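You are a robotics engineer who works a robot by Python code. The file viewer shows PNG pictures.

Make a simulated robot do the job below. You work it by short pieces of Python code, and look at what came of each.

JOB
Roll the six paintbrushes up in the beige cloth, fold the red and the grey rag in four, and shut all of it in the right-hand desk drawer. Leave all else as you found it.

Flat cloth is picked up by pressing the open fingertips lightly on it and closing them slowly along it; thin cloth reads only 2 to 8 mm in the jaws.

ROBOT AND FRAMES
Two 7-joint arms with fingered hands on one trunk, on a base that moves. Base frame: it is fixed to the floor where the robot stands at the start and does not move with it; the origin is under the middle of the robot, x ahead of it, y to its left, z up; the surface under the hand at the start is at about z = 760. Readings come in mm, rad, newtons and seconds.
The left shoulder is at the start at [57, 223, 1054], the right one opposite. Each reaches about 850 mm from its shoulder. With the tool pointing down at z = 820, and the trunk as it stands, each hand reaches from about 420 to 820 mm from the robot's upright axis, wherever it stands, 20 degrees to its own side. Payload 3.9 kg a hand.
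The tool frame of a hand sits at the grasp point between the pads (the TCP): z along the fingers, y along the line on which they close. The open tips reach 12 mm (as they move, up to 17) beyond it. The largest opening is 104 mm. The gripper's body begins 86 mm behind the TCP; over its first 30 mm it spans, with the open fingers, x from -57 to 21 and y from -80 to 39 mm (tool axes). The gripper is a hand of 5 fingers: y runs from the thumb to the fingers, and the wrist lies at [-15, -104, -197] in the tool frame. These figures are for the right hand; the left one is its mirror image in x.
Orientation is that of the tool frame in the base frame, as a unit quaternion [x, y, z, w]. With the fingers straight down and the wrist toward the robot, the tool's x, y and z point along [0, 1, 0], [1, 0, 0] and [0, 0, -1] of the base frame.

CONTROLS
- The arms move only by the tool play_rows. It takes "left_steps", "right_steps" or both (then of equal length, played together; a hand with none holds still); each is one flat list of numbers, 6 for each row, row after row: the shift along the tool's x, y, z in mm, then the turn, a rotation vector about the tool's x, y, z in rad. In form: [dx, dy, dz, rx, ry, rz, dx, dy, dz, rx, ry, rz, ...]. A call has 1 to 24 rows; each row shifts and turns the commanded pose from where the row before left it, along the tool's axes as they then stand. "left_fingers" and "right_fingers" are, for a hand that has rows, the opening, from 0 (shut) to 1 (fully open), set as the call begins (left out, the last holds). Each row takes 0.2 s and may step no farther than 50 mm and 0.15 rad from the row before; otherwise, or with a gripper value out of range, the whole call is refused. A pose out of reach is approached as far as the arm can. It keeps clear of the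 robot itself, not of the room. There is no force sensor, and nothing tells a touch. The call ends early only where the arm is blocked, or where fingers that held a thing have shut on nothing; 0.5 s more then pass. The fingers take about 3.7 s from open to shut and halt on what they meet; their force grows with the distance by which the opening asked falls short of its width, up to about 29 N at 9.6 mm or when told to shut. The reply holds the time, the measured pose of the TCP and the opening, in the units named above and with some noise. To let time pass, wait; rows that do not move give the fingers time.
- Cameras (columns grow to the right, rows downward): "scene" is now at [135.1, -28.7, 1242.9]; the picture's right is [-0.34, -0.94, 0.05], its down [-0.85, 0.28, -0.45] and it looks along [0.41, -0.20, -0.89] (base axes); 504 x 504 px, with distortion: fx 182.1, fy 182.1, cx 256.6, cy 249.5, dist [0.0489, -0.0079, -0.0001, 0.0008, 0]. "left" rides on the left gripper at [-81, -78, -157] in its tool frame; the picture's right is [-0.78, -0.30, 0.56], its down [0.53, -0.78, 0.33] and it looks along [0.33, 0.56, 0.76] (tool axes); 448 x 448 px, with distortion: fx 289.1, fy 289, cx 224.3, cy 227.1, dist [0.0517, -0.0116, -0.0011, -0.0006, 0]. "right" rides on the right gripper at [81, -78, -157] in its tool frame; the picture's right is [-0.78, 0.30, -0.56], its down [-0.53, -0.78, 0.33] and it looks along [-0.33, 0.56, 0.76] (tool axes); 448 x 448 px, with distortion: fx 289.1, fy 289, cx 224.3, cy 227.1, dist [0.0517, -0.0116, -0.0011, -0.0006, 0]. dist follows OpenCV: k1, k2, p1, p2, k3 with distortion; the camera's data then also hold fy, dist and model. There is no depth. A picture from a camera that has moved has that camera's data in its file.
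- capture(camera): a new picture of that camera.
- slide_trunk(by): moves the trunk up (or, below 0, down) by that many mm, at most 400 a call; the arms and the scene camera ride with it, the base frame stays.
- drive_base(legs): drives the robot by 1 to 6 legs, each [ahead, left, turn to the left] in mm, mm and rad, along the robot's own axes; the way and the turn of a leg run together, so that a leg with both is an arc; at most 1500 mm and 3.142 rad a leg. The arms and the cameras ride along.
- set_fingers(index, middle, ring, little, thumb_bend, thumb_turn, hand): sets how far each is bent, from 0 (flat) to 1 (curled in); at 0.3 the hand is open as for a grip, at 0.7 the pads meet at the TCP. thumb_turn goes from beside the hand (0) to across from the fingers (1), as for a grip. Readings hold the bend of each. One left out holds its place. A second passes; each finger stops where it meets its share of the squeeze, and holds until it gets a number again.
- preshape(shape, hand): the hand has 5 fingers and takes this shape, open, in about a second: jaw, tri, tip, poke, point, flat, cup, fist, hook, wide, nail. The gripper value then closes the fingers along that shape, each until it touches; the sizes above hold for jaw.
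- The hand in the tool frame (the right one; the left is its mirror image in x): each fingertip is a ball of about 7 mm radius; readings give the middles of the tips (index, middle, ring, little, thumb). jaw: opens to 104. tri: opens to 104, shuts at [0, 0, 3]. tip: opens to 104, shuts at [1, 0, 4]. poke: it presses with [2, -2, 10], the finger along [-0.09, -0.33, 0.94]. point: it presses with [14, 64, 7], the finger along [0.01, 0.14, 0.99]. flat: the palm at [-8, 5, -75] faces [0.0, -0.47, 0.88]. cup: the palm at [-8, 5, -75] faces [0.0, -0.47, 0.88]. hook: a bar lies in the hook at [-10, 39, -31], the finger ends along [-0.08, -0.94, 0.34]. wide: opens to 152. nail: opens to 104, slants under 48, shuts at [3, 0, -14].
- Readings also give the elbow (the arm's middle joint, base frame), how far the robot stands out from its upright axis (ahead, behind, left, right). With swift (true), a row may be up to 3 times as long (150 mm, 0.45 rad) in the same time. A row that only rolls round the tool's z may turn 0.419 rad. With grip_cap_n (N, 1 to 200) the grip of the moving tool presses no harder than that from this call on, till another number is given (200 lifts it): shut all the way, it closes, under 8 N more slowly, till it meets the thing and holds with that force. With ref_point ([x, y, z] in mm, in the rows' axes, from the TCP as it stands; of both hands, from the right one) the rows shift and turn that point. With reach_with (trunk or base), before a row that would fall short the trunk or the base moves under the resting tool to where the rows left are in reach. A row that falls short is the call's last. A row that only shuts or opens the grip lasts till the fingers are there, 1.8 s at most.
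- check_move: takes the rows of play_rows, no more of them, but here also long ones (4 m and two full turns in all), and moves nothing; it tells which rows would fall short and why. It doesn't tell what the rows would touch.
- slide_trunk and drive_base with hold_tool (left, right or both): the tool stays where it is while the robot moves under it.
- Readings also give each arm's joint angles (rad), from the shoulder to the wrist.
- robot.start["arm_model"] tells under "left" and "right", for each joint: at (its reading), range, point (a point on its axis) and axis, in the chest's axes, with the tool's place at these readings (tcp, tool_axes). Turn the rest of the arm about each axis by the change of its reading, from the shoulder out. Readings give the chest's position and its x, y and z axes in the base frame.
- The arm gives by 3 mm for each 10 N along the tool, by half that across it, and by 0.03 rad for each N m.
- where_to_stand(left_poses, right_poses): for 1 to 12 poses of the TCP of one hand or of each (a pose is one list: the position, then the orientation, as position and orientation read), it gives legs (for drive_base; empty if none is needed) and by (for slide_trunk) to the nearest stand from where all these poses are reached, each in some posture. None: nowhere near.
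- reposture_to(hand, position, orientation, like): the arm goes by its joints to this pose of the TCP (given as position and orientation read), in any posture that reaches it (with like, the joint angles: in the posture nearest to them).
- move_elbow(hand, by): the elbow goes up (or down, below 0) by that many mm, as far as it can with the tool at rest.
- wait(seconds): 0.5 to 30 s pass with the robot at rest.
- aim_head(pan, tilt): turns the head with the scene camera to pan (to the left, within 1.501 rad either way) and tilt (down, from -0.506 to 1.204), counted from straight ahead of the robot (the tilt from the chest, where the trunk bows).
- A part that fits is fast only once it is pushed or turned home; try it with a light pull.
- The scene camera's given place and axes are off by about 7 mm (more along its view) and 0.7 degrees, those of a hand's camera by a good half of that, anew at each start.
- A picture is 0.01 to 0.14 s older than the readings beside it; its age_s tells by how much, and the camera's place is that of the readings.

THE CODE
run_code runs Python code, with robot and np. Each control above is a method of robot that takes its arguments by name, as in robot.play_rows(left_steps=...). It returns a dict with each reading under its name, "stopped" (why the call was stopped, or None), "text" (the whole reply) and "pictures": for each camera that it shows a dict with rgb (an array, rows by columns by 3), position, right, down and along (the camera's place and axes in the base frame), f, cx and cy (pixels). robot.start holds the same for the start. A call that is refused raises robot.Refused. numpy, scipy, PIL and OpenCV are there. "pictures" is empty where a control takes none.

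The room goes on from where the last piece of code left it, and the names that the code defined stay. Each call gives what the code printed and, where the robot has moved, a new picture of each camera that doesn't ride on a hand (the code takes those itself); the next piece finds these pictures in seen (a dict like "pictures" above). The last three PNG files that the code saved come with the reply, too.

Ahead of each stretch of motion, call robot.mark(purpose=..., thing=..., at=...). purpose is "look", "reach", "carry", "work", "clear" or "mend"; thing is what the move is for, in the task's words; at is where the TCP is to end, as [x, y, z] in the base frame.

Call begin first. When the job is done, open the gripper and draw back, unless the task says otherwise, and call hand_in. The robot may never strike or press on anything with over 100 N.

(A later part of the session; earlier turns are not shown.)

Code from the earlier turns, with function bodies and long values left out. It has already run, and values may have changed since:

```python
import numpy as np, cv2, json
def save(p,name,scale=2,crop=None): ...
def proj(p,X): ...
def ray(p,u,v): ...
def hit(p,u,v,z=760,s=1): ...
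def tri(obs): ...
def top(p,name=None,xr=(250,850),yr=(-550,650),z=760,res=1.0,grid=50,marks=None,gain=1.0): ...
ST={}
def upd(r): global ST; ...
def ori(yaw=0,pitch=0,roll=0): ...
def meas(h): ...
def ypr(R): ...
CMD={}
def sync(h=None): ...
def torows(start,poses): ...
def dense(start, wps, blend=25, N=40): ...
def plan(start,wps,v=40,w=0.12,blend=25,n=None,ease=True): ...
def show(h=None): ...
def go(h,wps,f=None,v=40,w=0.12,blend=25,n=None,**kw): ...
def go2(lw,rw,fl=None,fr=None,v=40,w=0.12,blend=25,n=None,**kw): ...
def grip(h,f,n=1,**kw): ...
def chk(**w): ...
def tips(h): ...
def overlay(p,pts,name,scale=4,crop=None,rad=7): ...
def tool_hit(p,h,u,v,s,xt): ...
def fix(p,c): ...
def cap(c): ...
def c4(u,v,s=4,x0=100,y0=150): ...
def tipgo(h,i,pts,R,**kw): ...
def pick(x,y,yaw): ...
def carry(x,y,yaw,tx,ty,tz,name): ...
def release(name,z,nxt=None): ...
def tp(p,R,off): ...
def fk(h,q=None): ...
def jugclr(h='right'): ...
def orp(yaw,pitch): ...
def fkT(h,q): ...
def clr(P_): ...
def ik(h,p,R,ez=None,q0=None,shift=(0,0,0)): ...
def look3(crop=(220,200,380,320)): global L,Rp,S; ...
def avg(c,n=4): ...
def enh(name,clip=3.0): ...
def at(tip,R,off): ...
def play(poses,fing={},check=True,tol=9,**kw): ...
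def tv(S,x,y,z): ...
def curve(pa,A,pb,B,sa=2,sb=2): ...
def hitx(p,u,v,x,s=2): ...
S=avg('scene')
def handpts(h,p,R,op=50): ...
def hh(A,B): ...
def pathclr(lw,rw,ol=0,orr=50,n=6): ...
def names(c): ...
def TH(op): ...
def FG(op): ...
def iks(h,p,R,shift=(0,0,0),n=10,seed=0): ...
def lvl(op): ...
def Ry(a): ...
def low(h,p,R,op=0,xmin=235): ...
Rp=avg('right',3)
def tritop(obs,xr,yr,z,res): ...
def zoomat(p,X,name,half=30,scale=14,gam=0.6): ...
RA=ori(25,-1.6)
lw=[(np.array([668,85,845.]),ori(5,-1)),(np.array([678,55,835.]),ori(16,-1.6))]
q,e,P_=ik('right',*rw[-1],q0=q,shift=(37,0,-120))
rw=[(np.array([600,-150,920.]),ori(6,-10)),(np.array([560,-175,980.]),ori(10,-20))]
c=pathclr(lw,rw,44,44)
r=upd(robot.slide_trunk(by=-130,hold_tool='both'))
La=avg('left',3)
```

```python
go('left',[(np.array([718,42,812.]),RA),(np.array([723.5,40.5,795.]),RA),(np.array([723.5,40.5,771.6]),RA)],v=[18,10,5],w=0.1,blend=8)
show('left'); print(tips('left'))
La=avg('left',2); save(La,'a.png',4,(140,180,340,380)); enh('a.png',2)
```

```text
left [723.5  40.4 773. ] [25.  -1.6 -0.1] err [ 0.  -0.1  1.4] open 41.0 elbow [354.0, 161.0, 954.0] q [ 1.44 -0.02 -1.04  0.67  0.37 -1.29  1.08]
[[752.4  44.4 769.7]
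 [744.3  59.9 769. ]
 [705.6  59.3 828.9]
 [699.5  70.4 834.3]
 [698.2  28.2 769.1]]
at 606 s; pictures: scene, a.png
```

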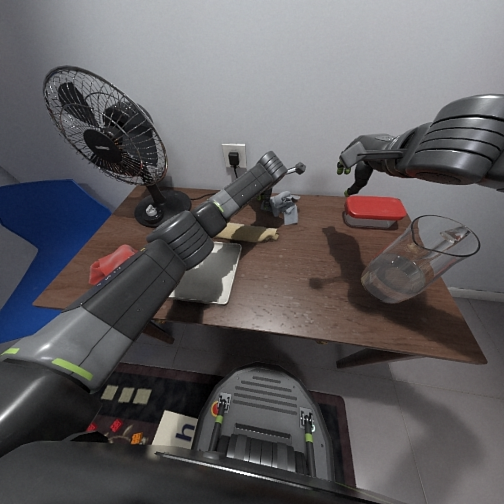

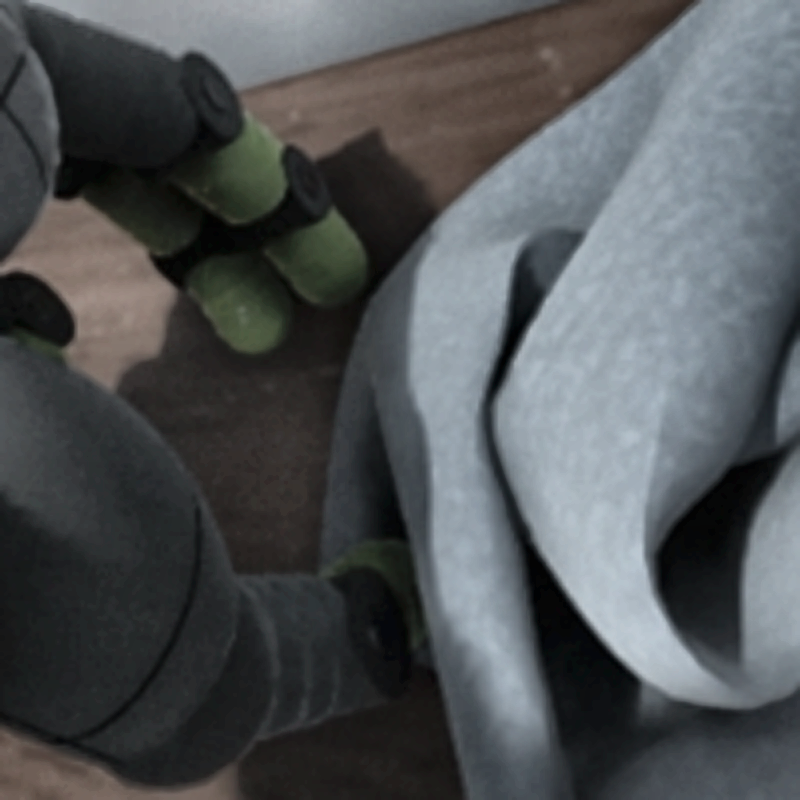

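```python
go('left',[(np.array([723.5,40.5,770.6]),RA)],n=1)
r=grip('left',0,n=10,grip_cap_n=15)
show('left'); T=tips('left'); print(T, np.linalg.norm(T[:2]-T[4],axis=1))
La=avg('left',2); save(La,'a.png',4,(140,180,340,380)); enh('a.png',2)
Ra=avg('right',2); save(Ra,'b.png',2)
```

```text
left [723.3  40.9 772.8] [25.  -1.6  0.1] err [-0.2  0.4  2.2] open 0.0 elbow [354.0, 162.0, 954.0] q [ 1.44 -0.02 -1.03  0.67  0.37 -1.29  1.08]
[[727.2  30.6 770.1]
 [715.7  48.6 770.4]
 [707.   60.9 839.2]
 [700.1  70.5 843.3]
 [715.2  39.7 770.1]] [15.06021248  8.91908067]
at 610 s; pictures: scene, a.png, b.png
```

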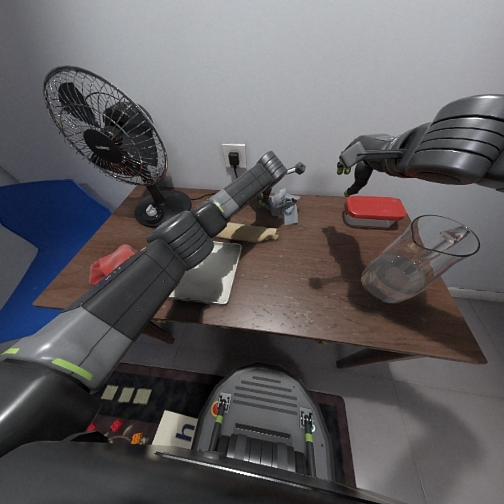

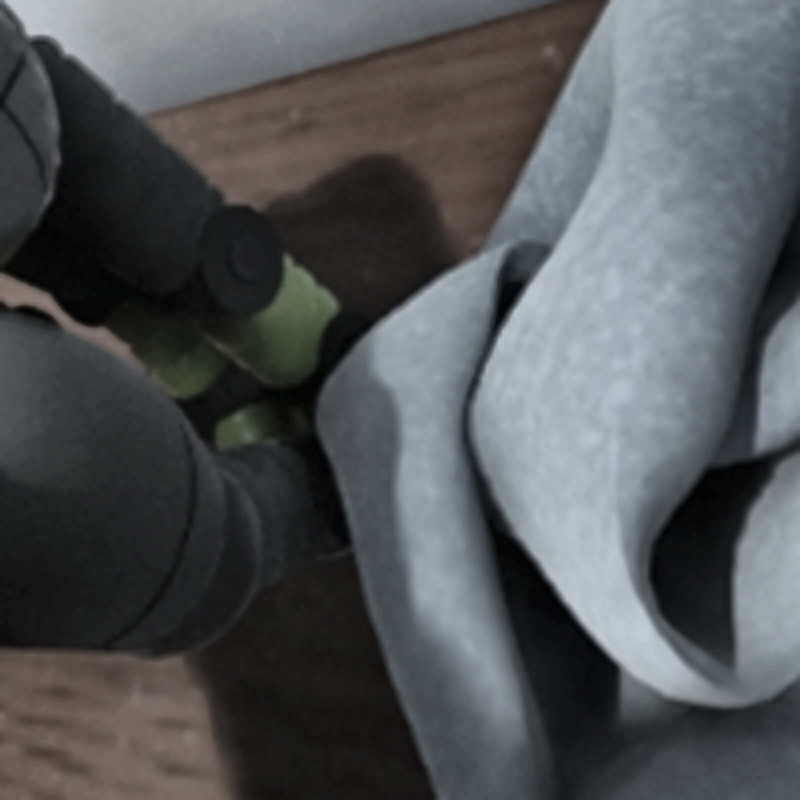

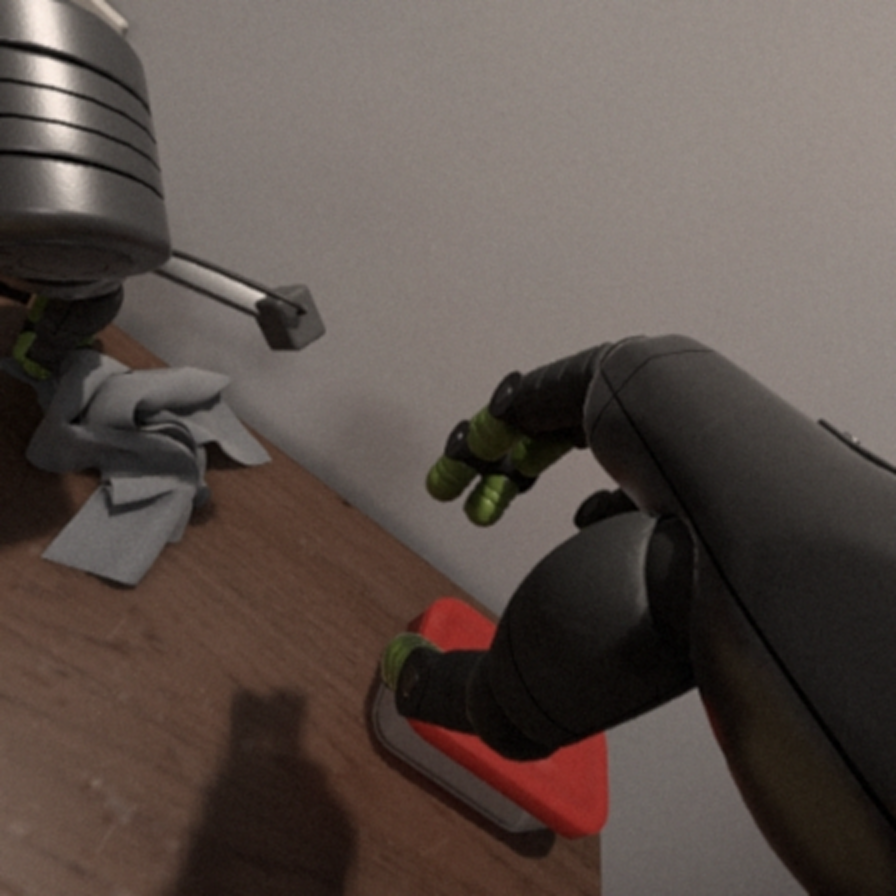

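```python
robot.mark(purpose='work',thing='grey rag',at=[690,45,880])
go('left',[(np.array([722,40,795.]),ori(22,-3)),(np.array([700,42,870.]),ori(0,-15))],v=[7,14],w=0.1,blend=10)
show('left'); T=tips('left'); print(T, np.linalg.norm(T[:2]-T[4],axis=1))
look3((210,140,350,260))
```

```text
left [699.9  42.8 868.3] [ -0.1 -15.    0.4] err [-0.1  0.8 -1.7] open 0.0 elbow [341.0, 266.0, 945.0] q [ 1.4   0.3  -1.03  1.32  0.44 -1.26  0.86]
[[698.7  31.8 864.5]
 [696.9  53.  865.2]
 [678.3  67.4 931.5]
 [675.2  79.  935.1]
 [692.9  45.1 863.9]] [14.5220522   8.94986033]
at 613 s; pictures: scene, a.png, b.png, c.png
```

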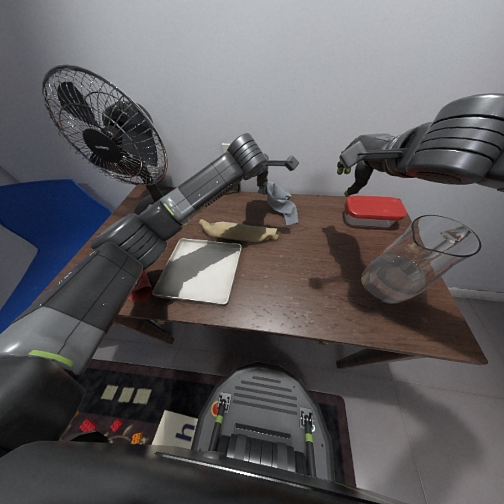

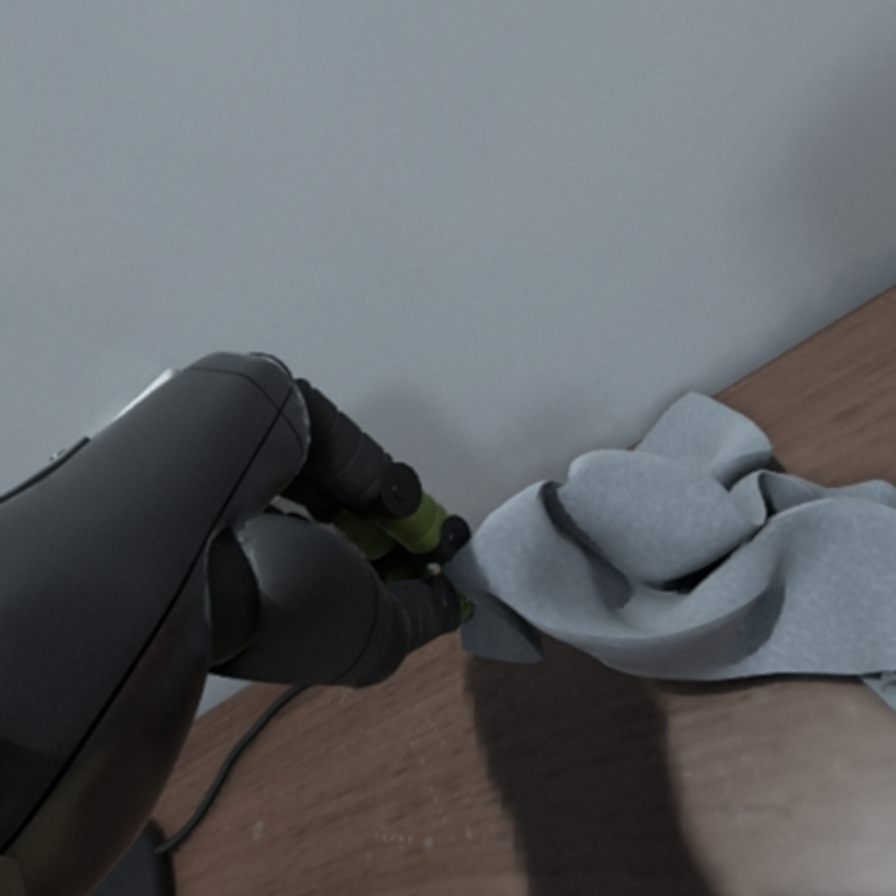

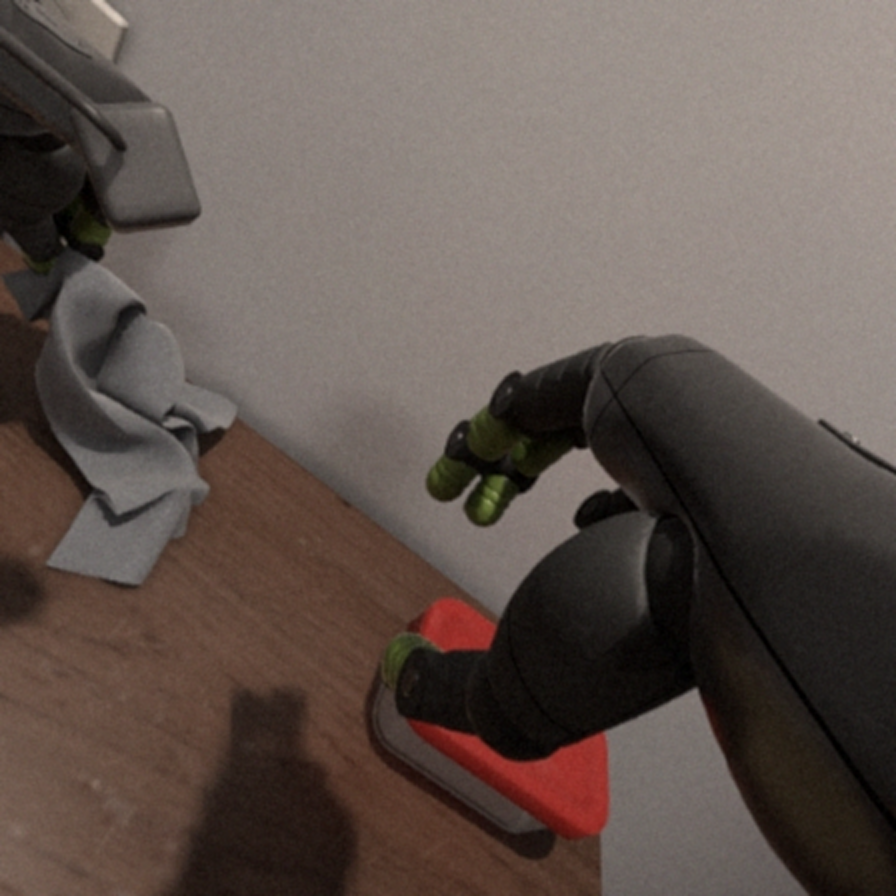

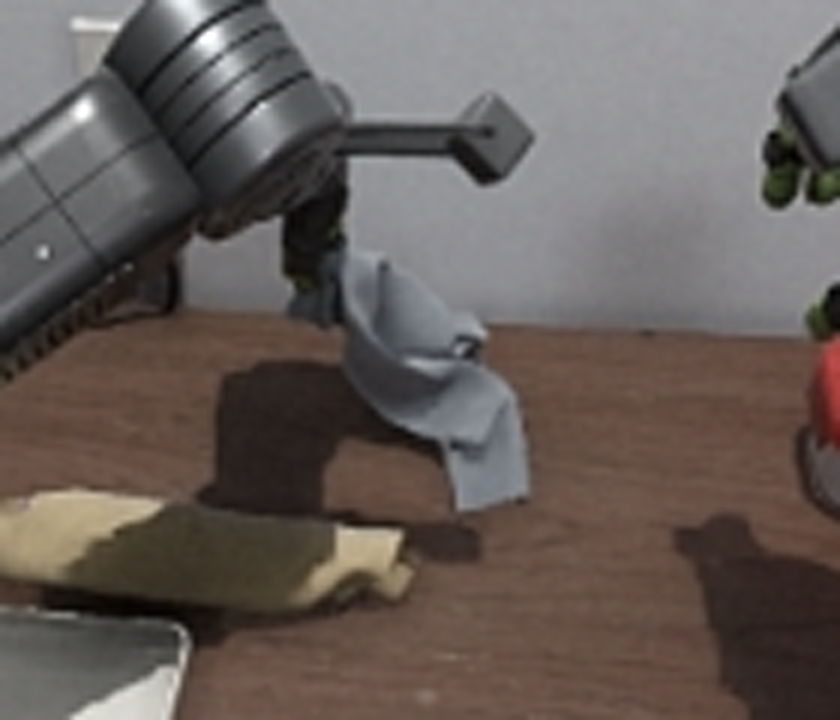

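```python
lw=[(np.array([690,30,960.]),ori(-15,-28)),(np.array([670,10,1130.]),ori(-30,-50))]
c=pathclr(lw,[CMD['right']]*2,0,44); print(c); assert min(c)>25
go('left',lw,v=25,w=0.1,blend=30)
show('left'); T=tips('left'); print(T, np.linalg.norm(T[:2]-T[4],axis=1))
look3((200,60,380,260))
```

```text
[95, 101, 107, 112, 106, 98, 96, 99, 106, 117]
left [ 669.4   10.1 1128.6] [-29.9 -49.8   0.1] err [-0.6  0.1 -1.4] open 0.0 elbow [330.9, 325.0, 997.0] q [ 1.54  0.49 -0.84  1.6   0.71 -0.81  0.52]
[[6.6540e+02 9.0000e-01 1.1252e+03]
 [6.7530e+02 1.9300e+01 1.1250e+03]
 [6.3520e+02 5.8500e+01 1.1681e+03]
 [6.3700e+02 7.0800e+01 1.1692e+03]
 [6.6780e+02 1.3700e+01 1.1210e+03]] [13.68356679 10.17889974]
at 617 s; pictures: scene, a.png, b.png, c.png
```

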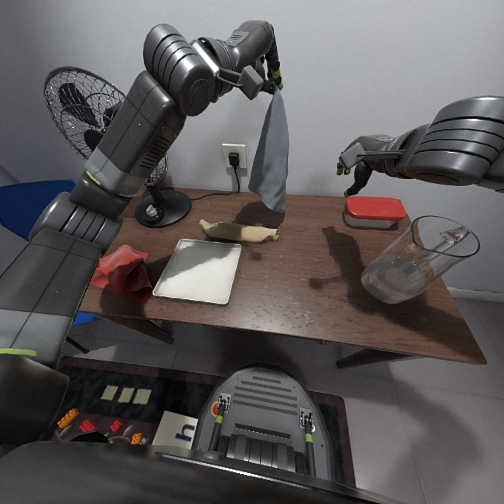

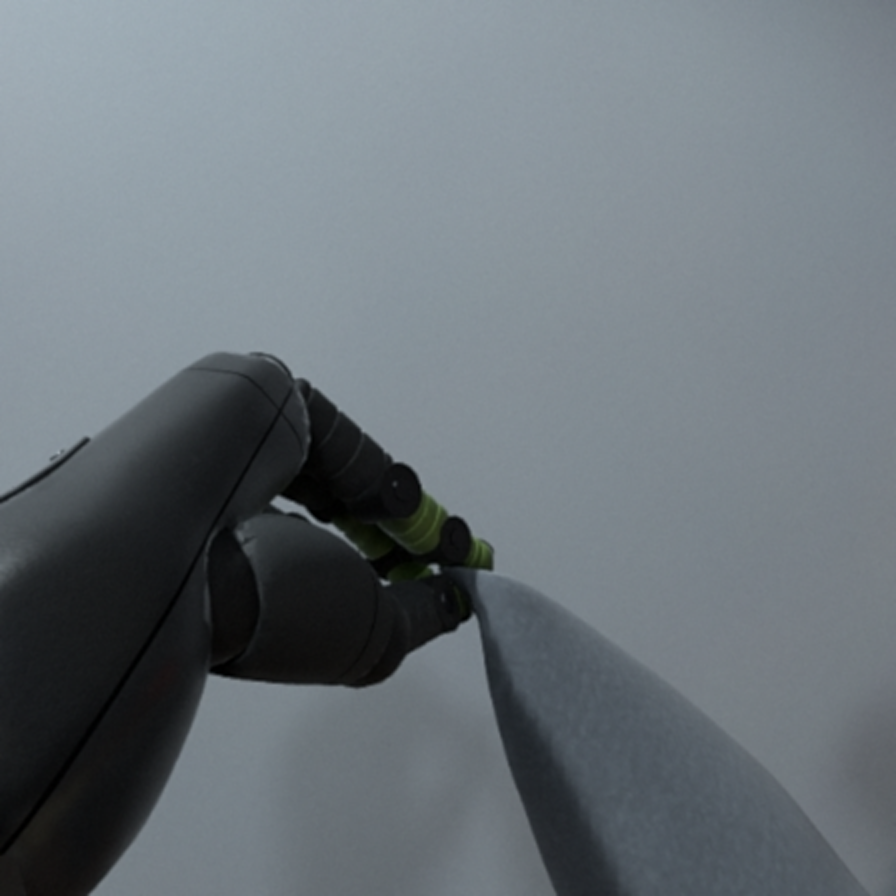

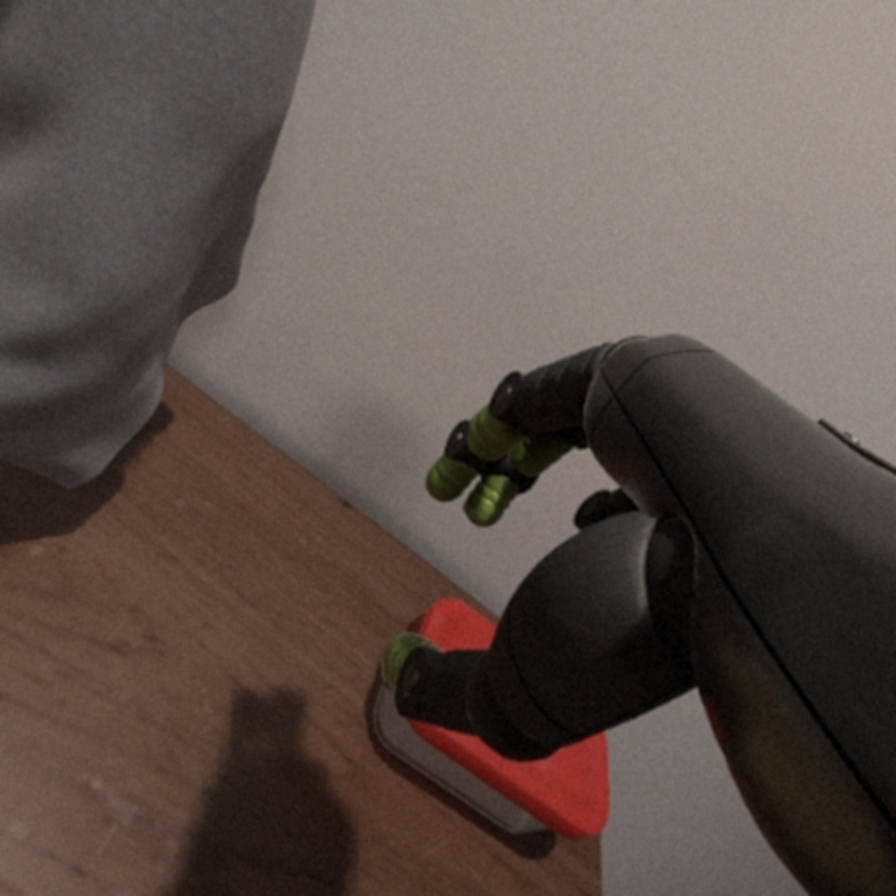

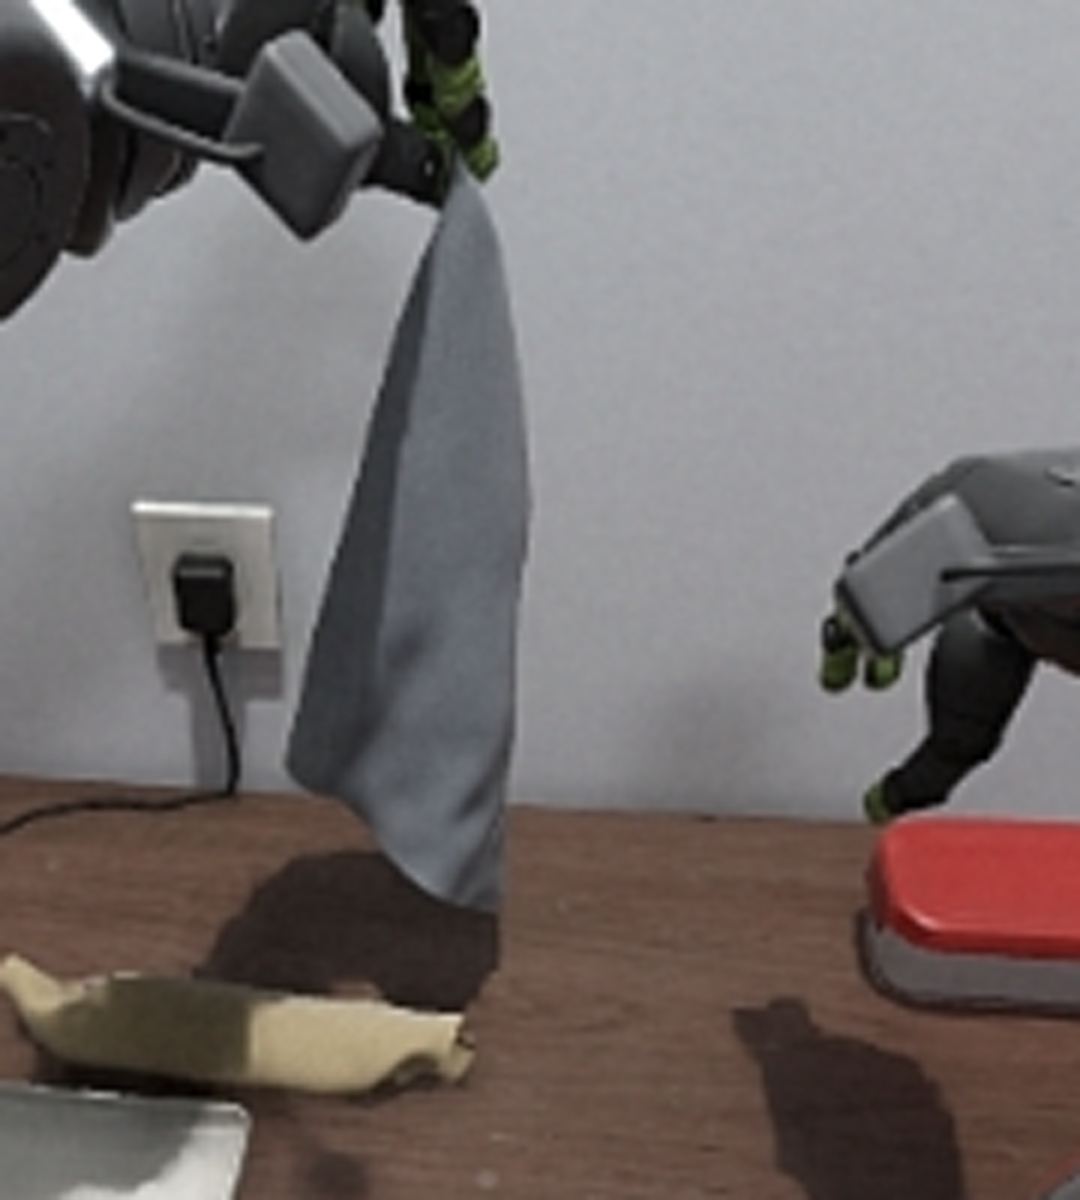

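```python
def sc(u,v,crop,s): return crop[0]+(u+.5)/s-.5, crop[1]+(v+.5)/s-.5
cr=(200,60,380,260)
print('bottom',tri([(S,*sc(497,912,cr,6),1),(Rp,72,487,2)]))
print('right',tri([(S,*sc(505,790,cr,6),1),(Rp,237,288,2)]))
Ra=avg('right',3); save(Ra,'a.png',4,(0,0,220,280)); enh('a.png',3)
La=avg('left',3); save(La,'b.png',8,(170,230,290,340)); enh('b.png',3)
Sa=avg('scene',5); save(Sa,'c.png',8,(230,70,320,225)); enh('c.png',3)
print(ST['left_fingertips'],ST['left_bend'])
```

```text
bottom (array([624.06057148, -34.6290212 , 820.29492269]), [6.117766681296282, 6.117766681296212])
right (array([678.11285725, -31.58047796, 902.11972716]), [29.057945991027026, 29.057945991027278])
[[-10.0, -1.9, 3.0], [10.9, -2.4, 2.8], [25.1, -4.5, -66.5], [36.7, -6.6, -70.7], [2.3, -7.9, 2.5]] [0.71, 0.73, 1.0, 1.0, 0.7, 1.0]
at 622 s; pictures: a.png, b.png, c.png
```

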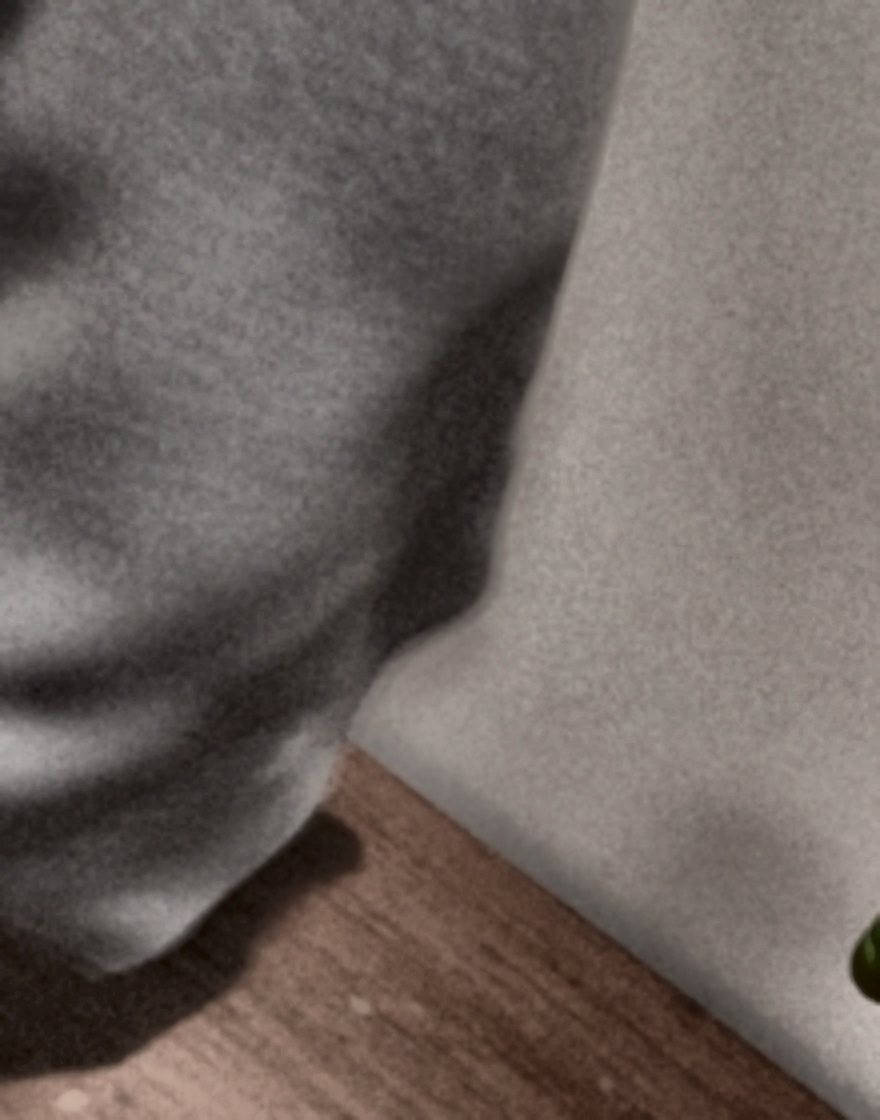

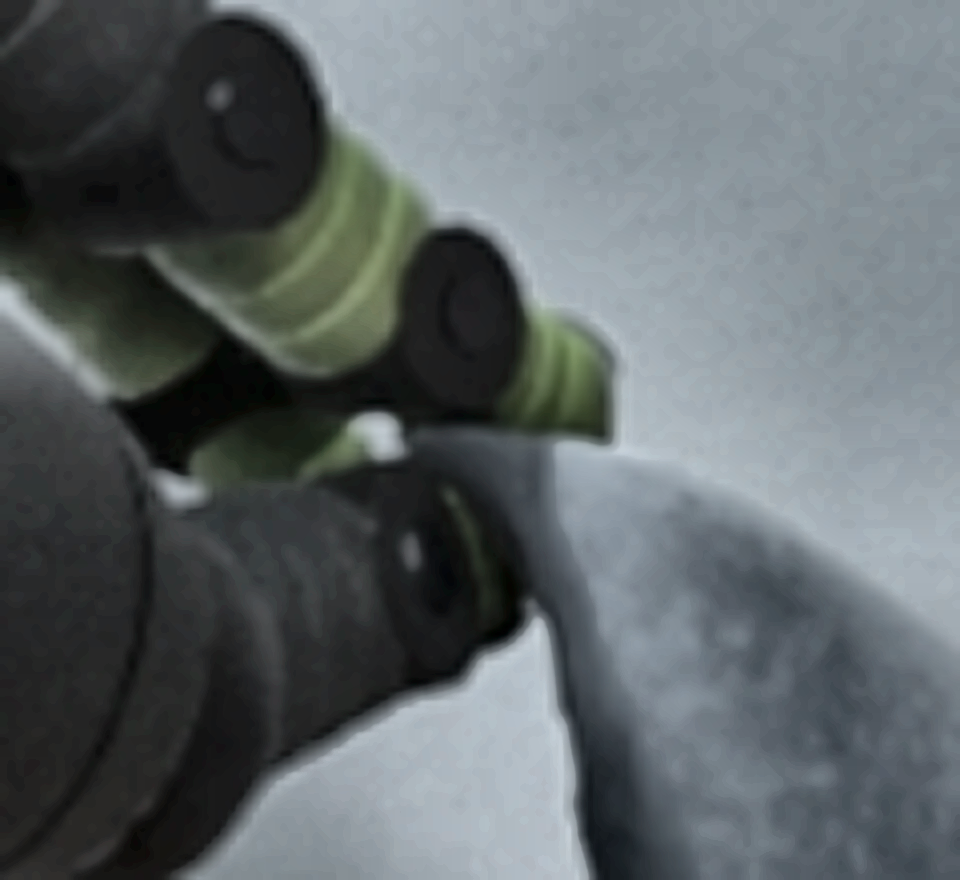

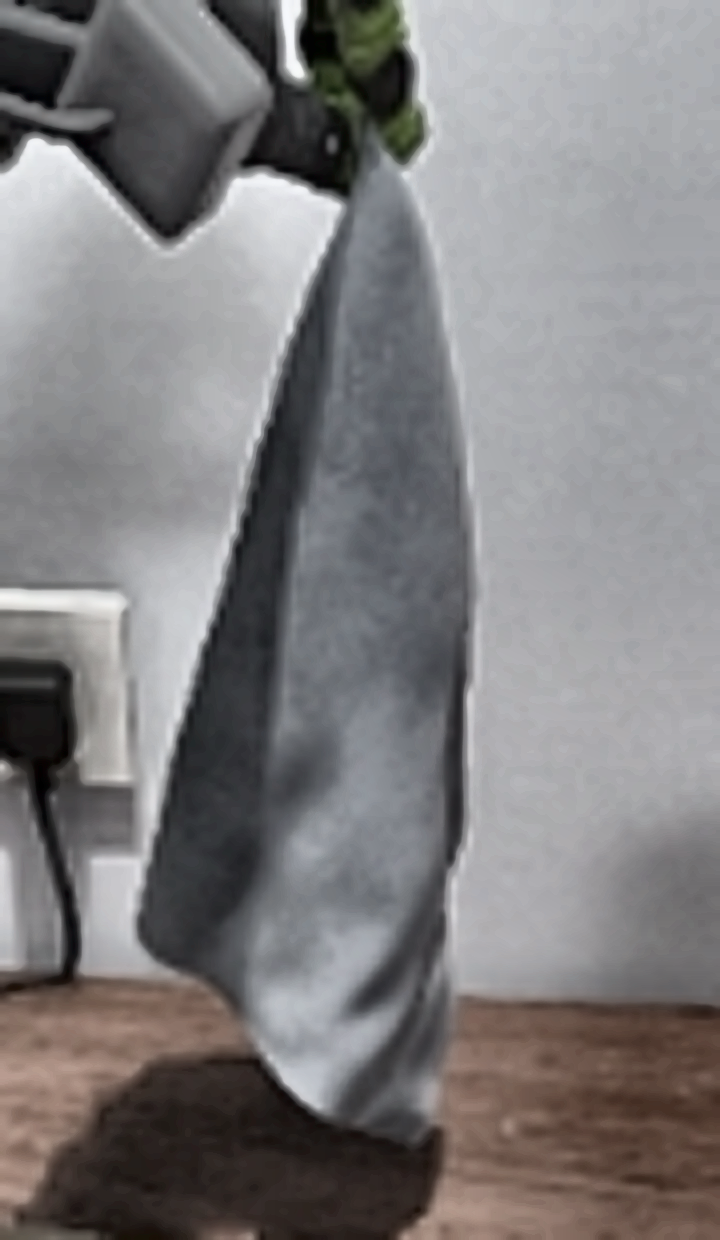

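```python
P_=fk('right'); print([clr(P_+np.array([d,0,0])) for d in (0,-50,-100,-150,-200)], low('right',*CMD['right'],45))
robot.mark(purpose='carry',thing='grey rag',at=[480,10,1130])
r=upd(robot.drive_base(legs=[[-185,0,0]])); print(r['stopped'], ST['robot x, y, heading']); sync(); show(); print(jugclr())
print(ST['left_fingertips'])
look3((200,60,380,290))
```

```text
[83, 82, 91, 110, 138] 961.6
None [-213.8, -38.7, -0.002]
left [ 485.     9.3 1128. ] [-29.9 -49.8   0.1] err [0. 0. 0.] open 0.0 elbow [146.0, 325.0, 997.0] q [ 1.54  0.49 -0.84  1.6   0.71 -0.81  0.52]
right [ 375.  -175.4  979.8] [  9.7 -19.9   0.1] err [0. 0. 0.] open 45.0 elbow [80.0, -491.1, 1111.0] q [ 2.04  0.83 -1.66  2.02  0.9  -1.13  1.22]
(45, array([ 379., -174.,  973.]))
[[-10.0, -1.9, 3.0], [10.9, -2.4, 2.8], [25.1, -4.5, -66.5], [36.7, -6.6, -70.7], [2.3, -7.9, 2.5]]
at 626 s; pictures: scene, a.png, b.png, c.png
```

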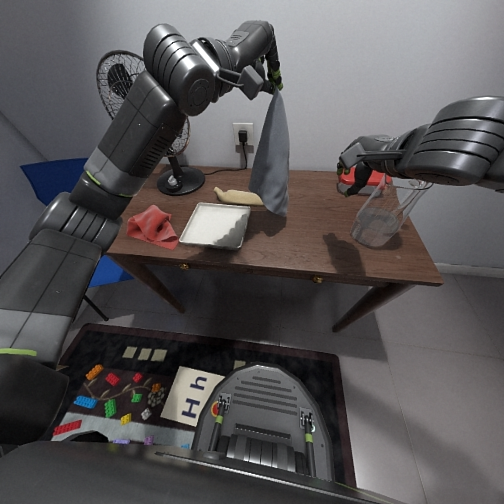

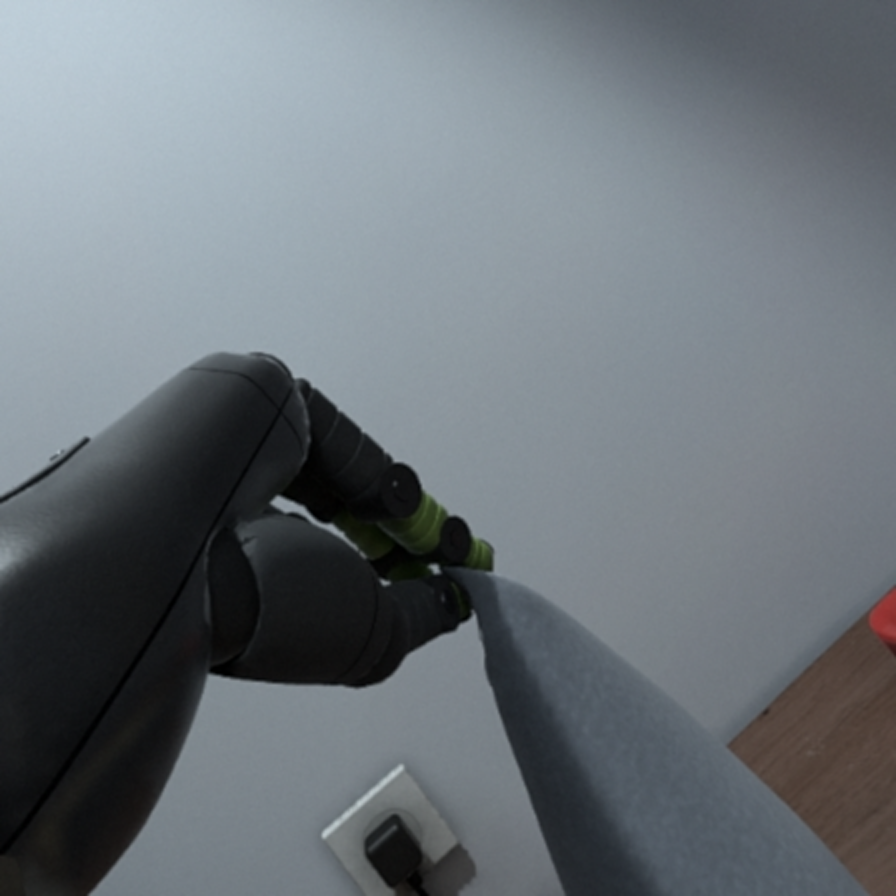

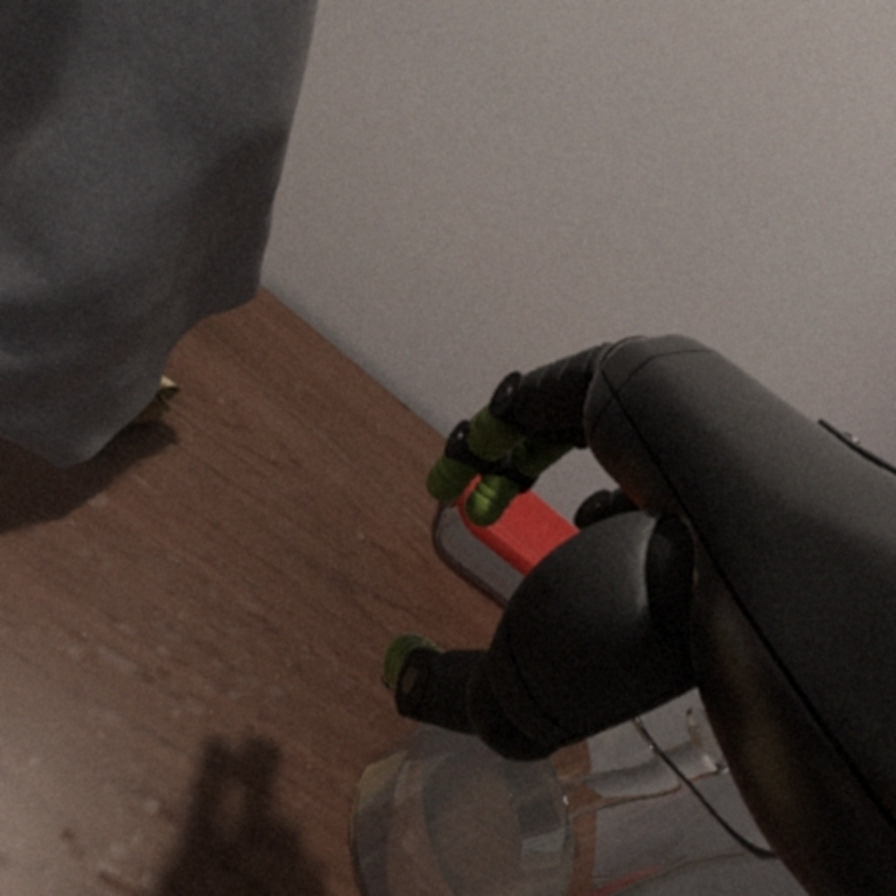

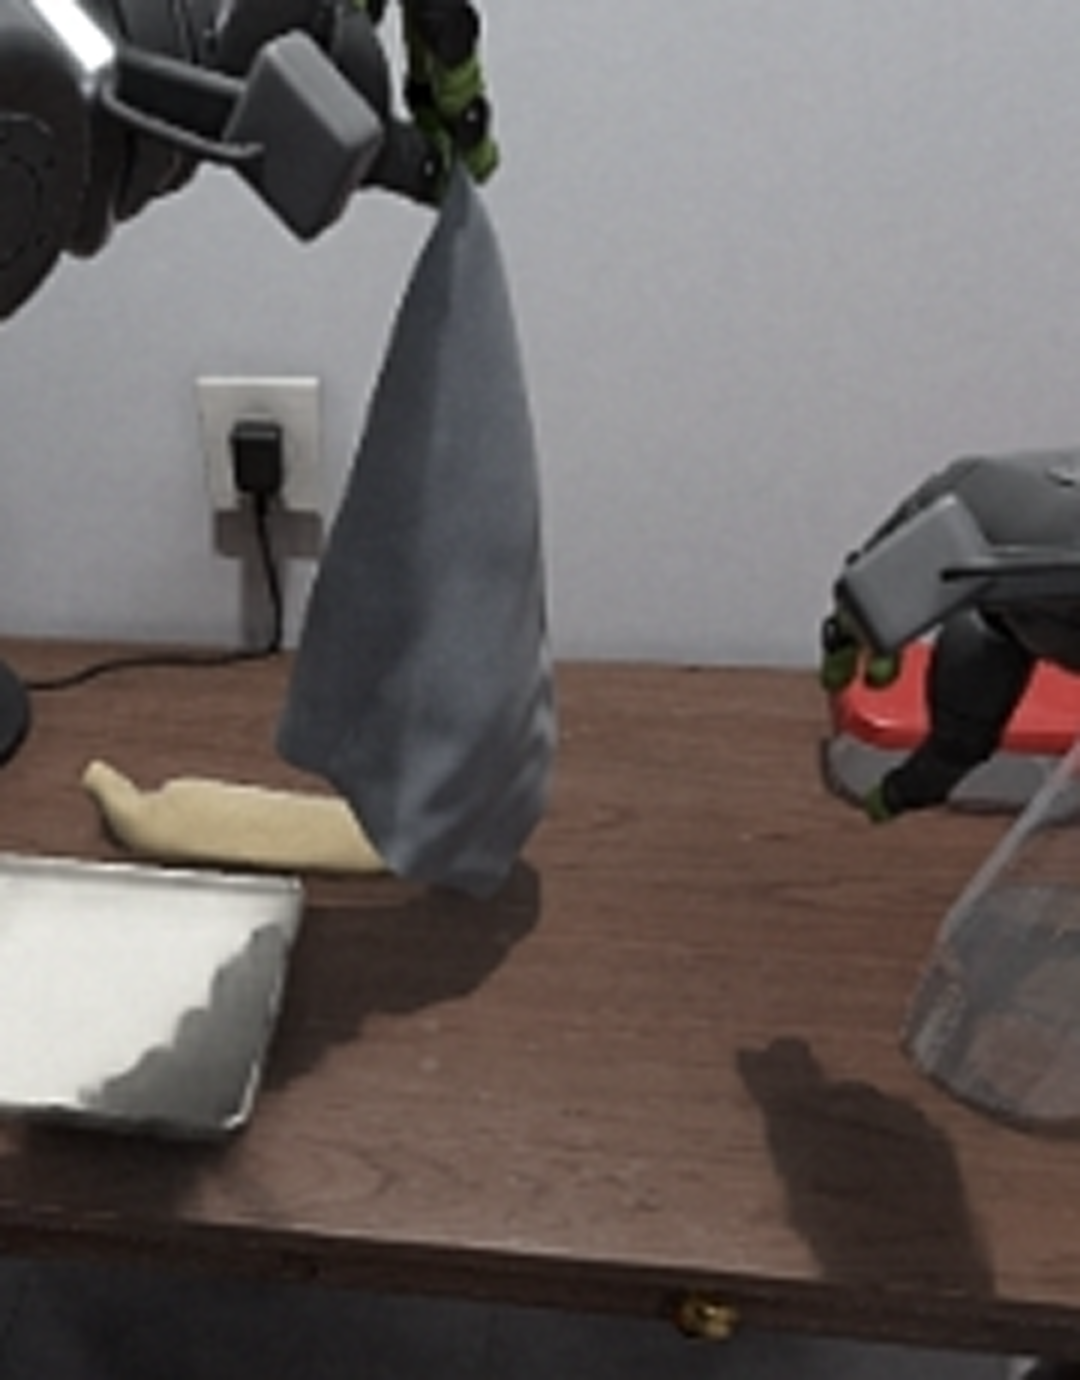

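```python
lw=[(np.array([455,10,1132.]),ori(-55,-47)),(np.array([420,10,1135.]),ori(-85,-42))]
rw=[(np.array([340,-160,960.]),ori(25,-22)),(np.array([310,-140,935.]),ori(45,-25))]
c=pathclr(lw,rw,0,60); print(c); assert min(c)>25
q=None
for p,R in rw:
    q,e,P_=ik('right',p,R,q0=q); print(round(e,1),clr(P_),P_[3].round(),q.round(2))
q=None
for p,R in lw:
    q,e,P_=ik('left',p,R,q0=q); print(round(e,1),P_[3].round(),P_[5].round(),q.round(2))
robot.mark(purpose='reach',thing='grey rag',at=[380,-50,900])
go2(lw,rw,fr=60/104,v=15,w=0.08,blend=20)
show(); print(ST['left_fingertips'])
```

```text
[139, 162, 186, 195, 196, 196, 196, 196, 197, 198]
0.0 131 [  59. -518. 1094.] [ 2.01  0.96 -1.66  2.15  0.93 -0.9   1.04]
0.0 113 [  37. -535. 1080.] [ 1.97  1.05 -1.74  2.15  1.13 -0.54  0.63]
0.0 [158. 310. 980.] [ 344.  195. 1190.] [ 1.49  0.42 -0.56  1.41  1.44 -0.95 -0.28]
0.0 [ 180.  259. 1027.] [ 417.  220. 1212.] [ 1.65  0.25 -0.42  0.92  1.82 -1.48 -0.81]
left [ 419.3    9.7 1135.4] [-85.3 -42.    0.1] err [-0.7 -0.3  0.4] open 0.0 elbow [167.0, 280.0, 1042.0] q [ 1.69  0.33 -0.64  0.9   2.04 -1.39 -0.87]
right [ 309.9 -140.6  935.3] [ 45.1 -25.   -0.2] err [-0.1 -0.6  0.3] open 57.4 elbow [34.0, -535.0, 1078.0] q [ 1.96  1.04 -1.74  2.14  1.11 -0.53  0.63]
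[[-10.0, -1.9, 3.0], [10.9, -2.4, 2.8], [25.1, -4.5, -66.5], [36.7, -6.6, -70.7], [2.3, -7.9, 2.5]]
at 629 s; pictures: scene
```

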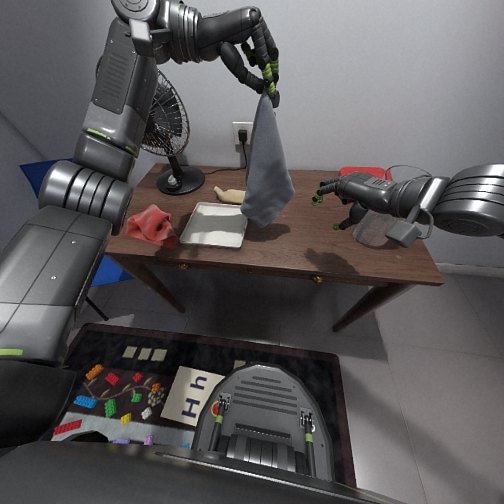

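```python
look3((200,60,380,290)); enh('b.png',2); enh('c.png',2)
```

```text
at 631 s; pictures: a.png, b.png, c.png
```

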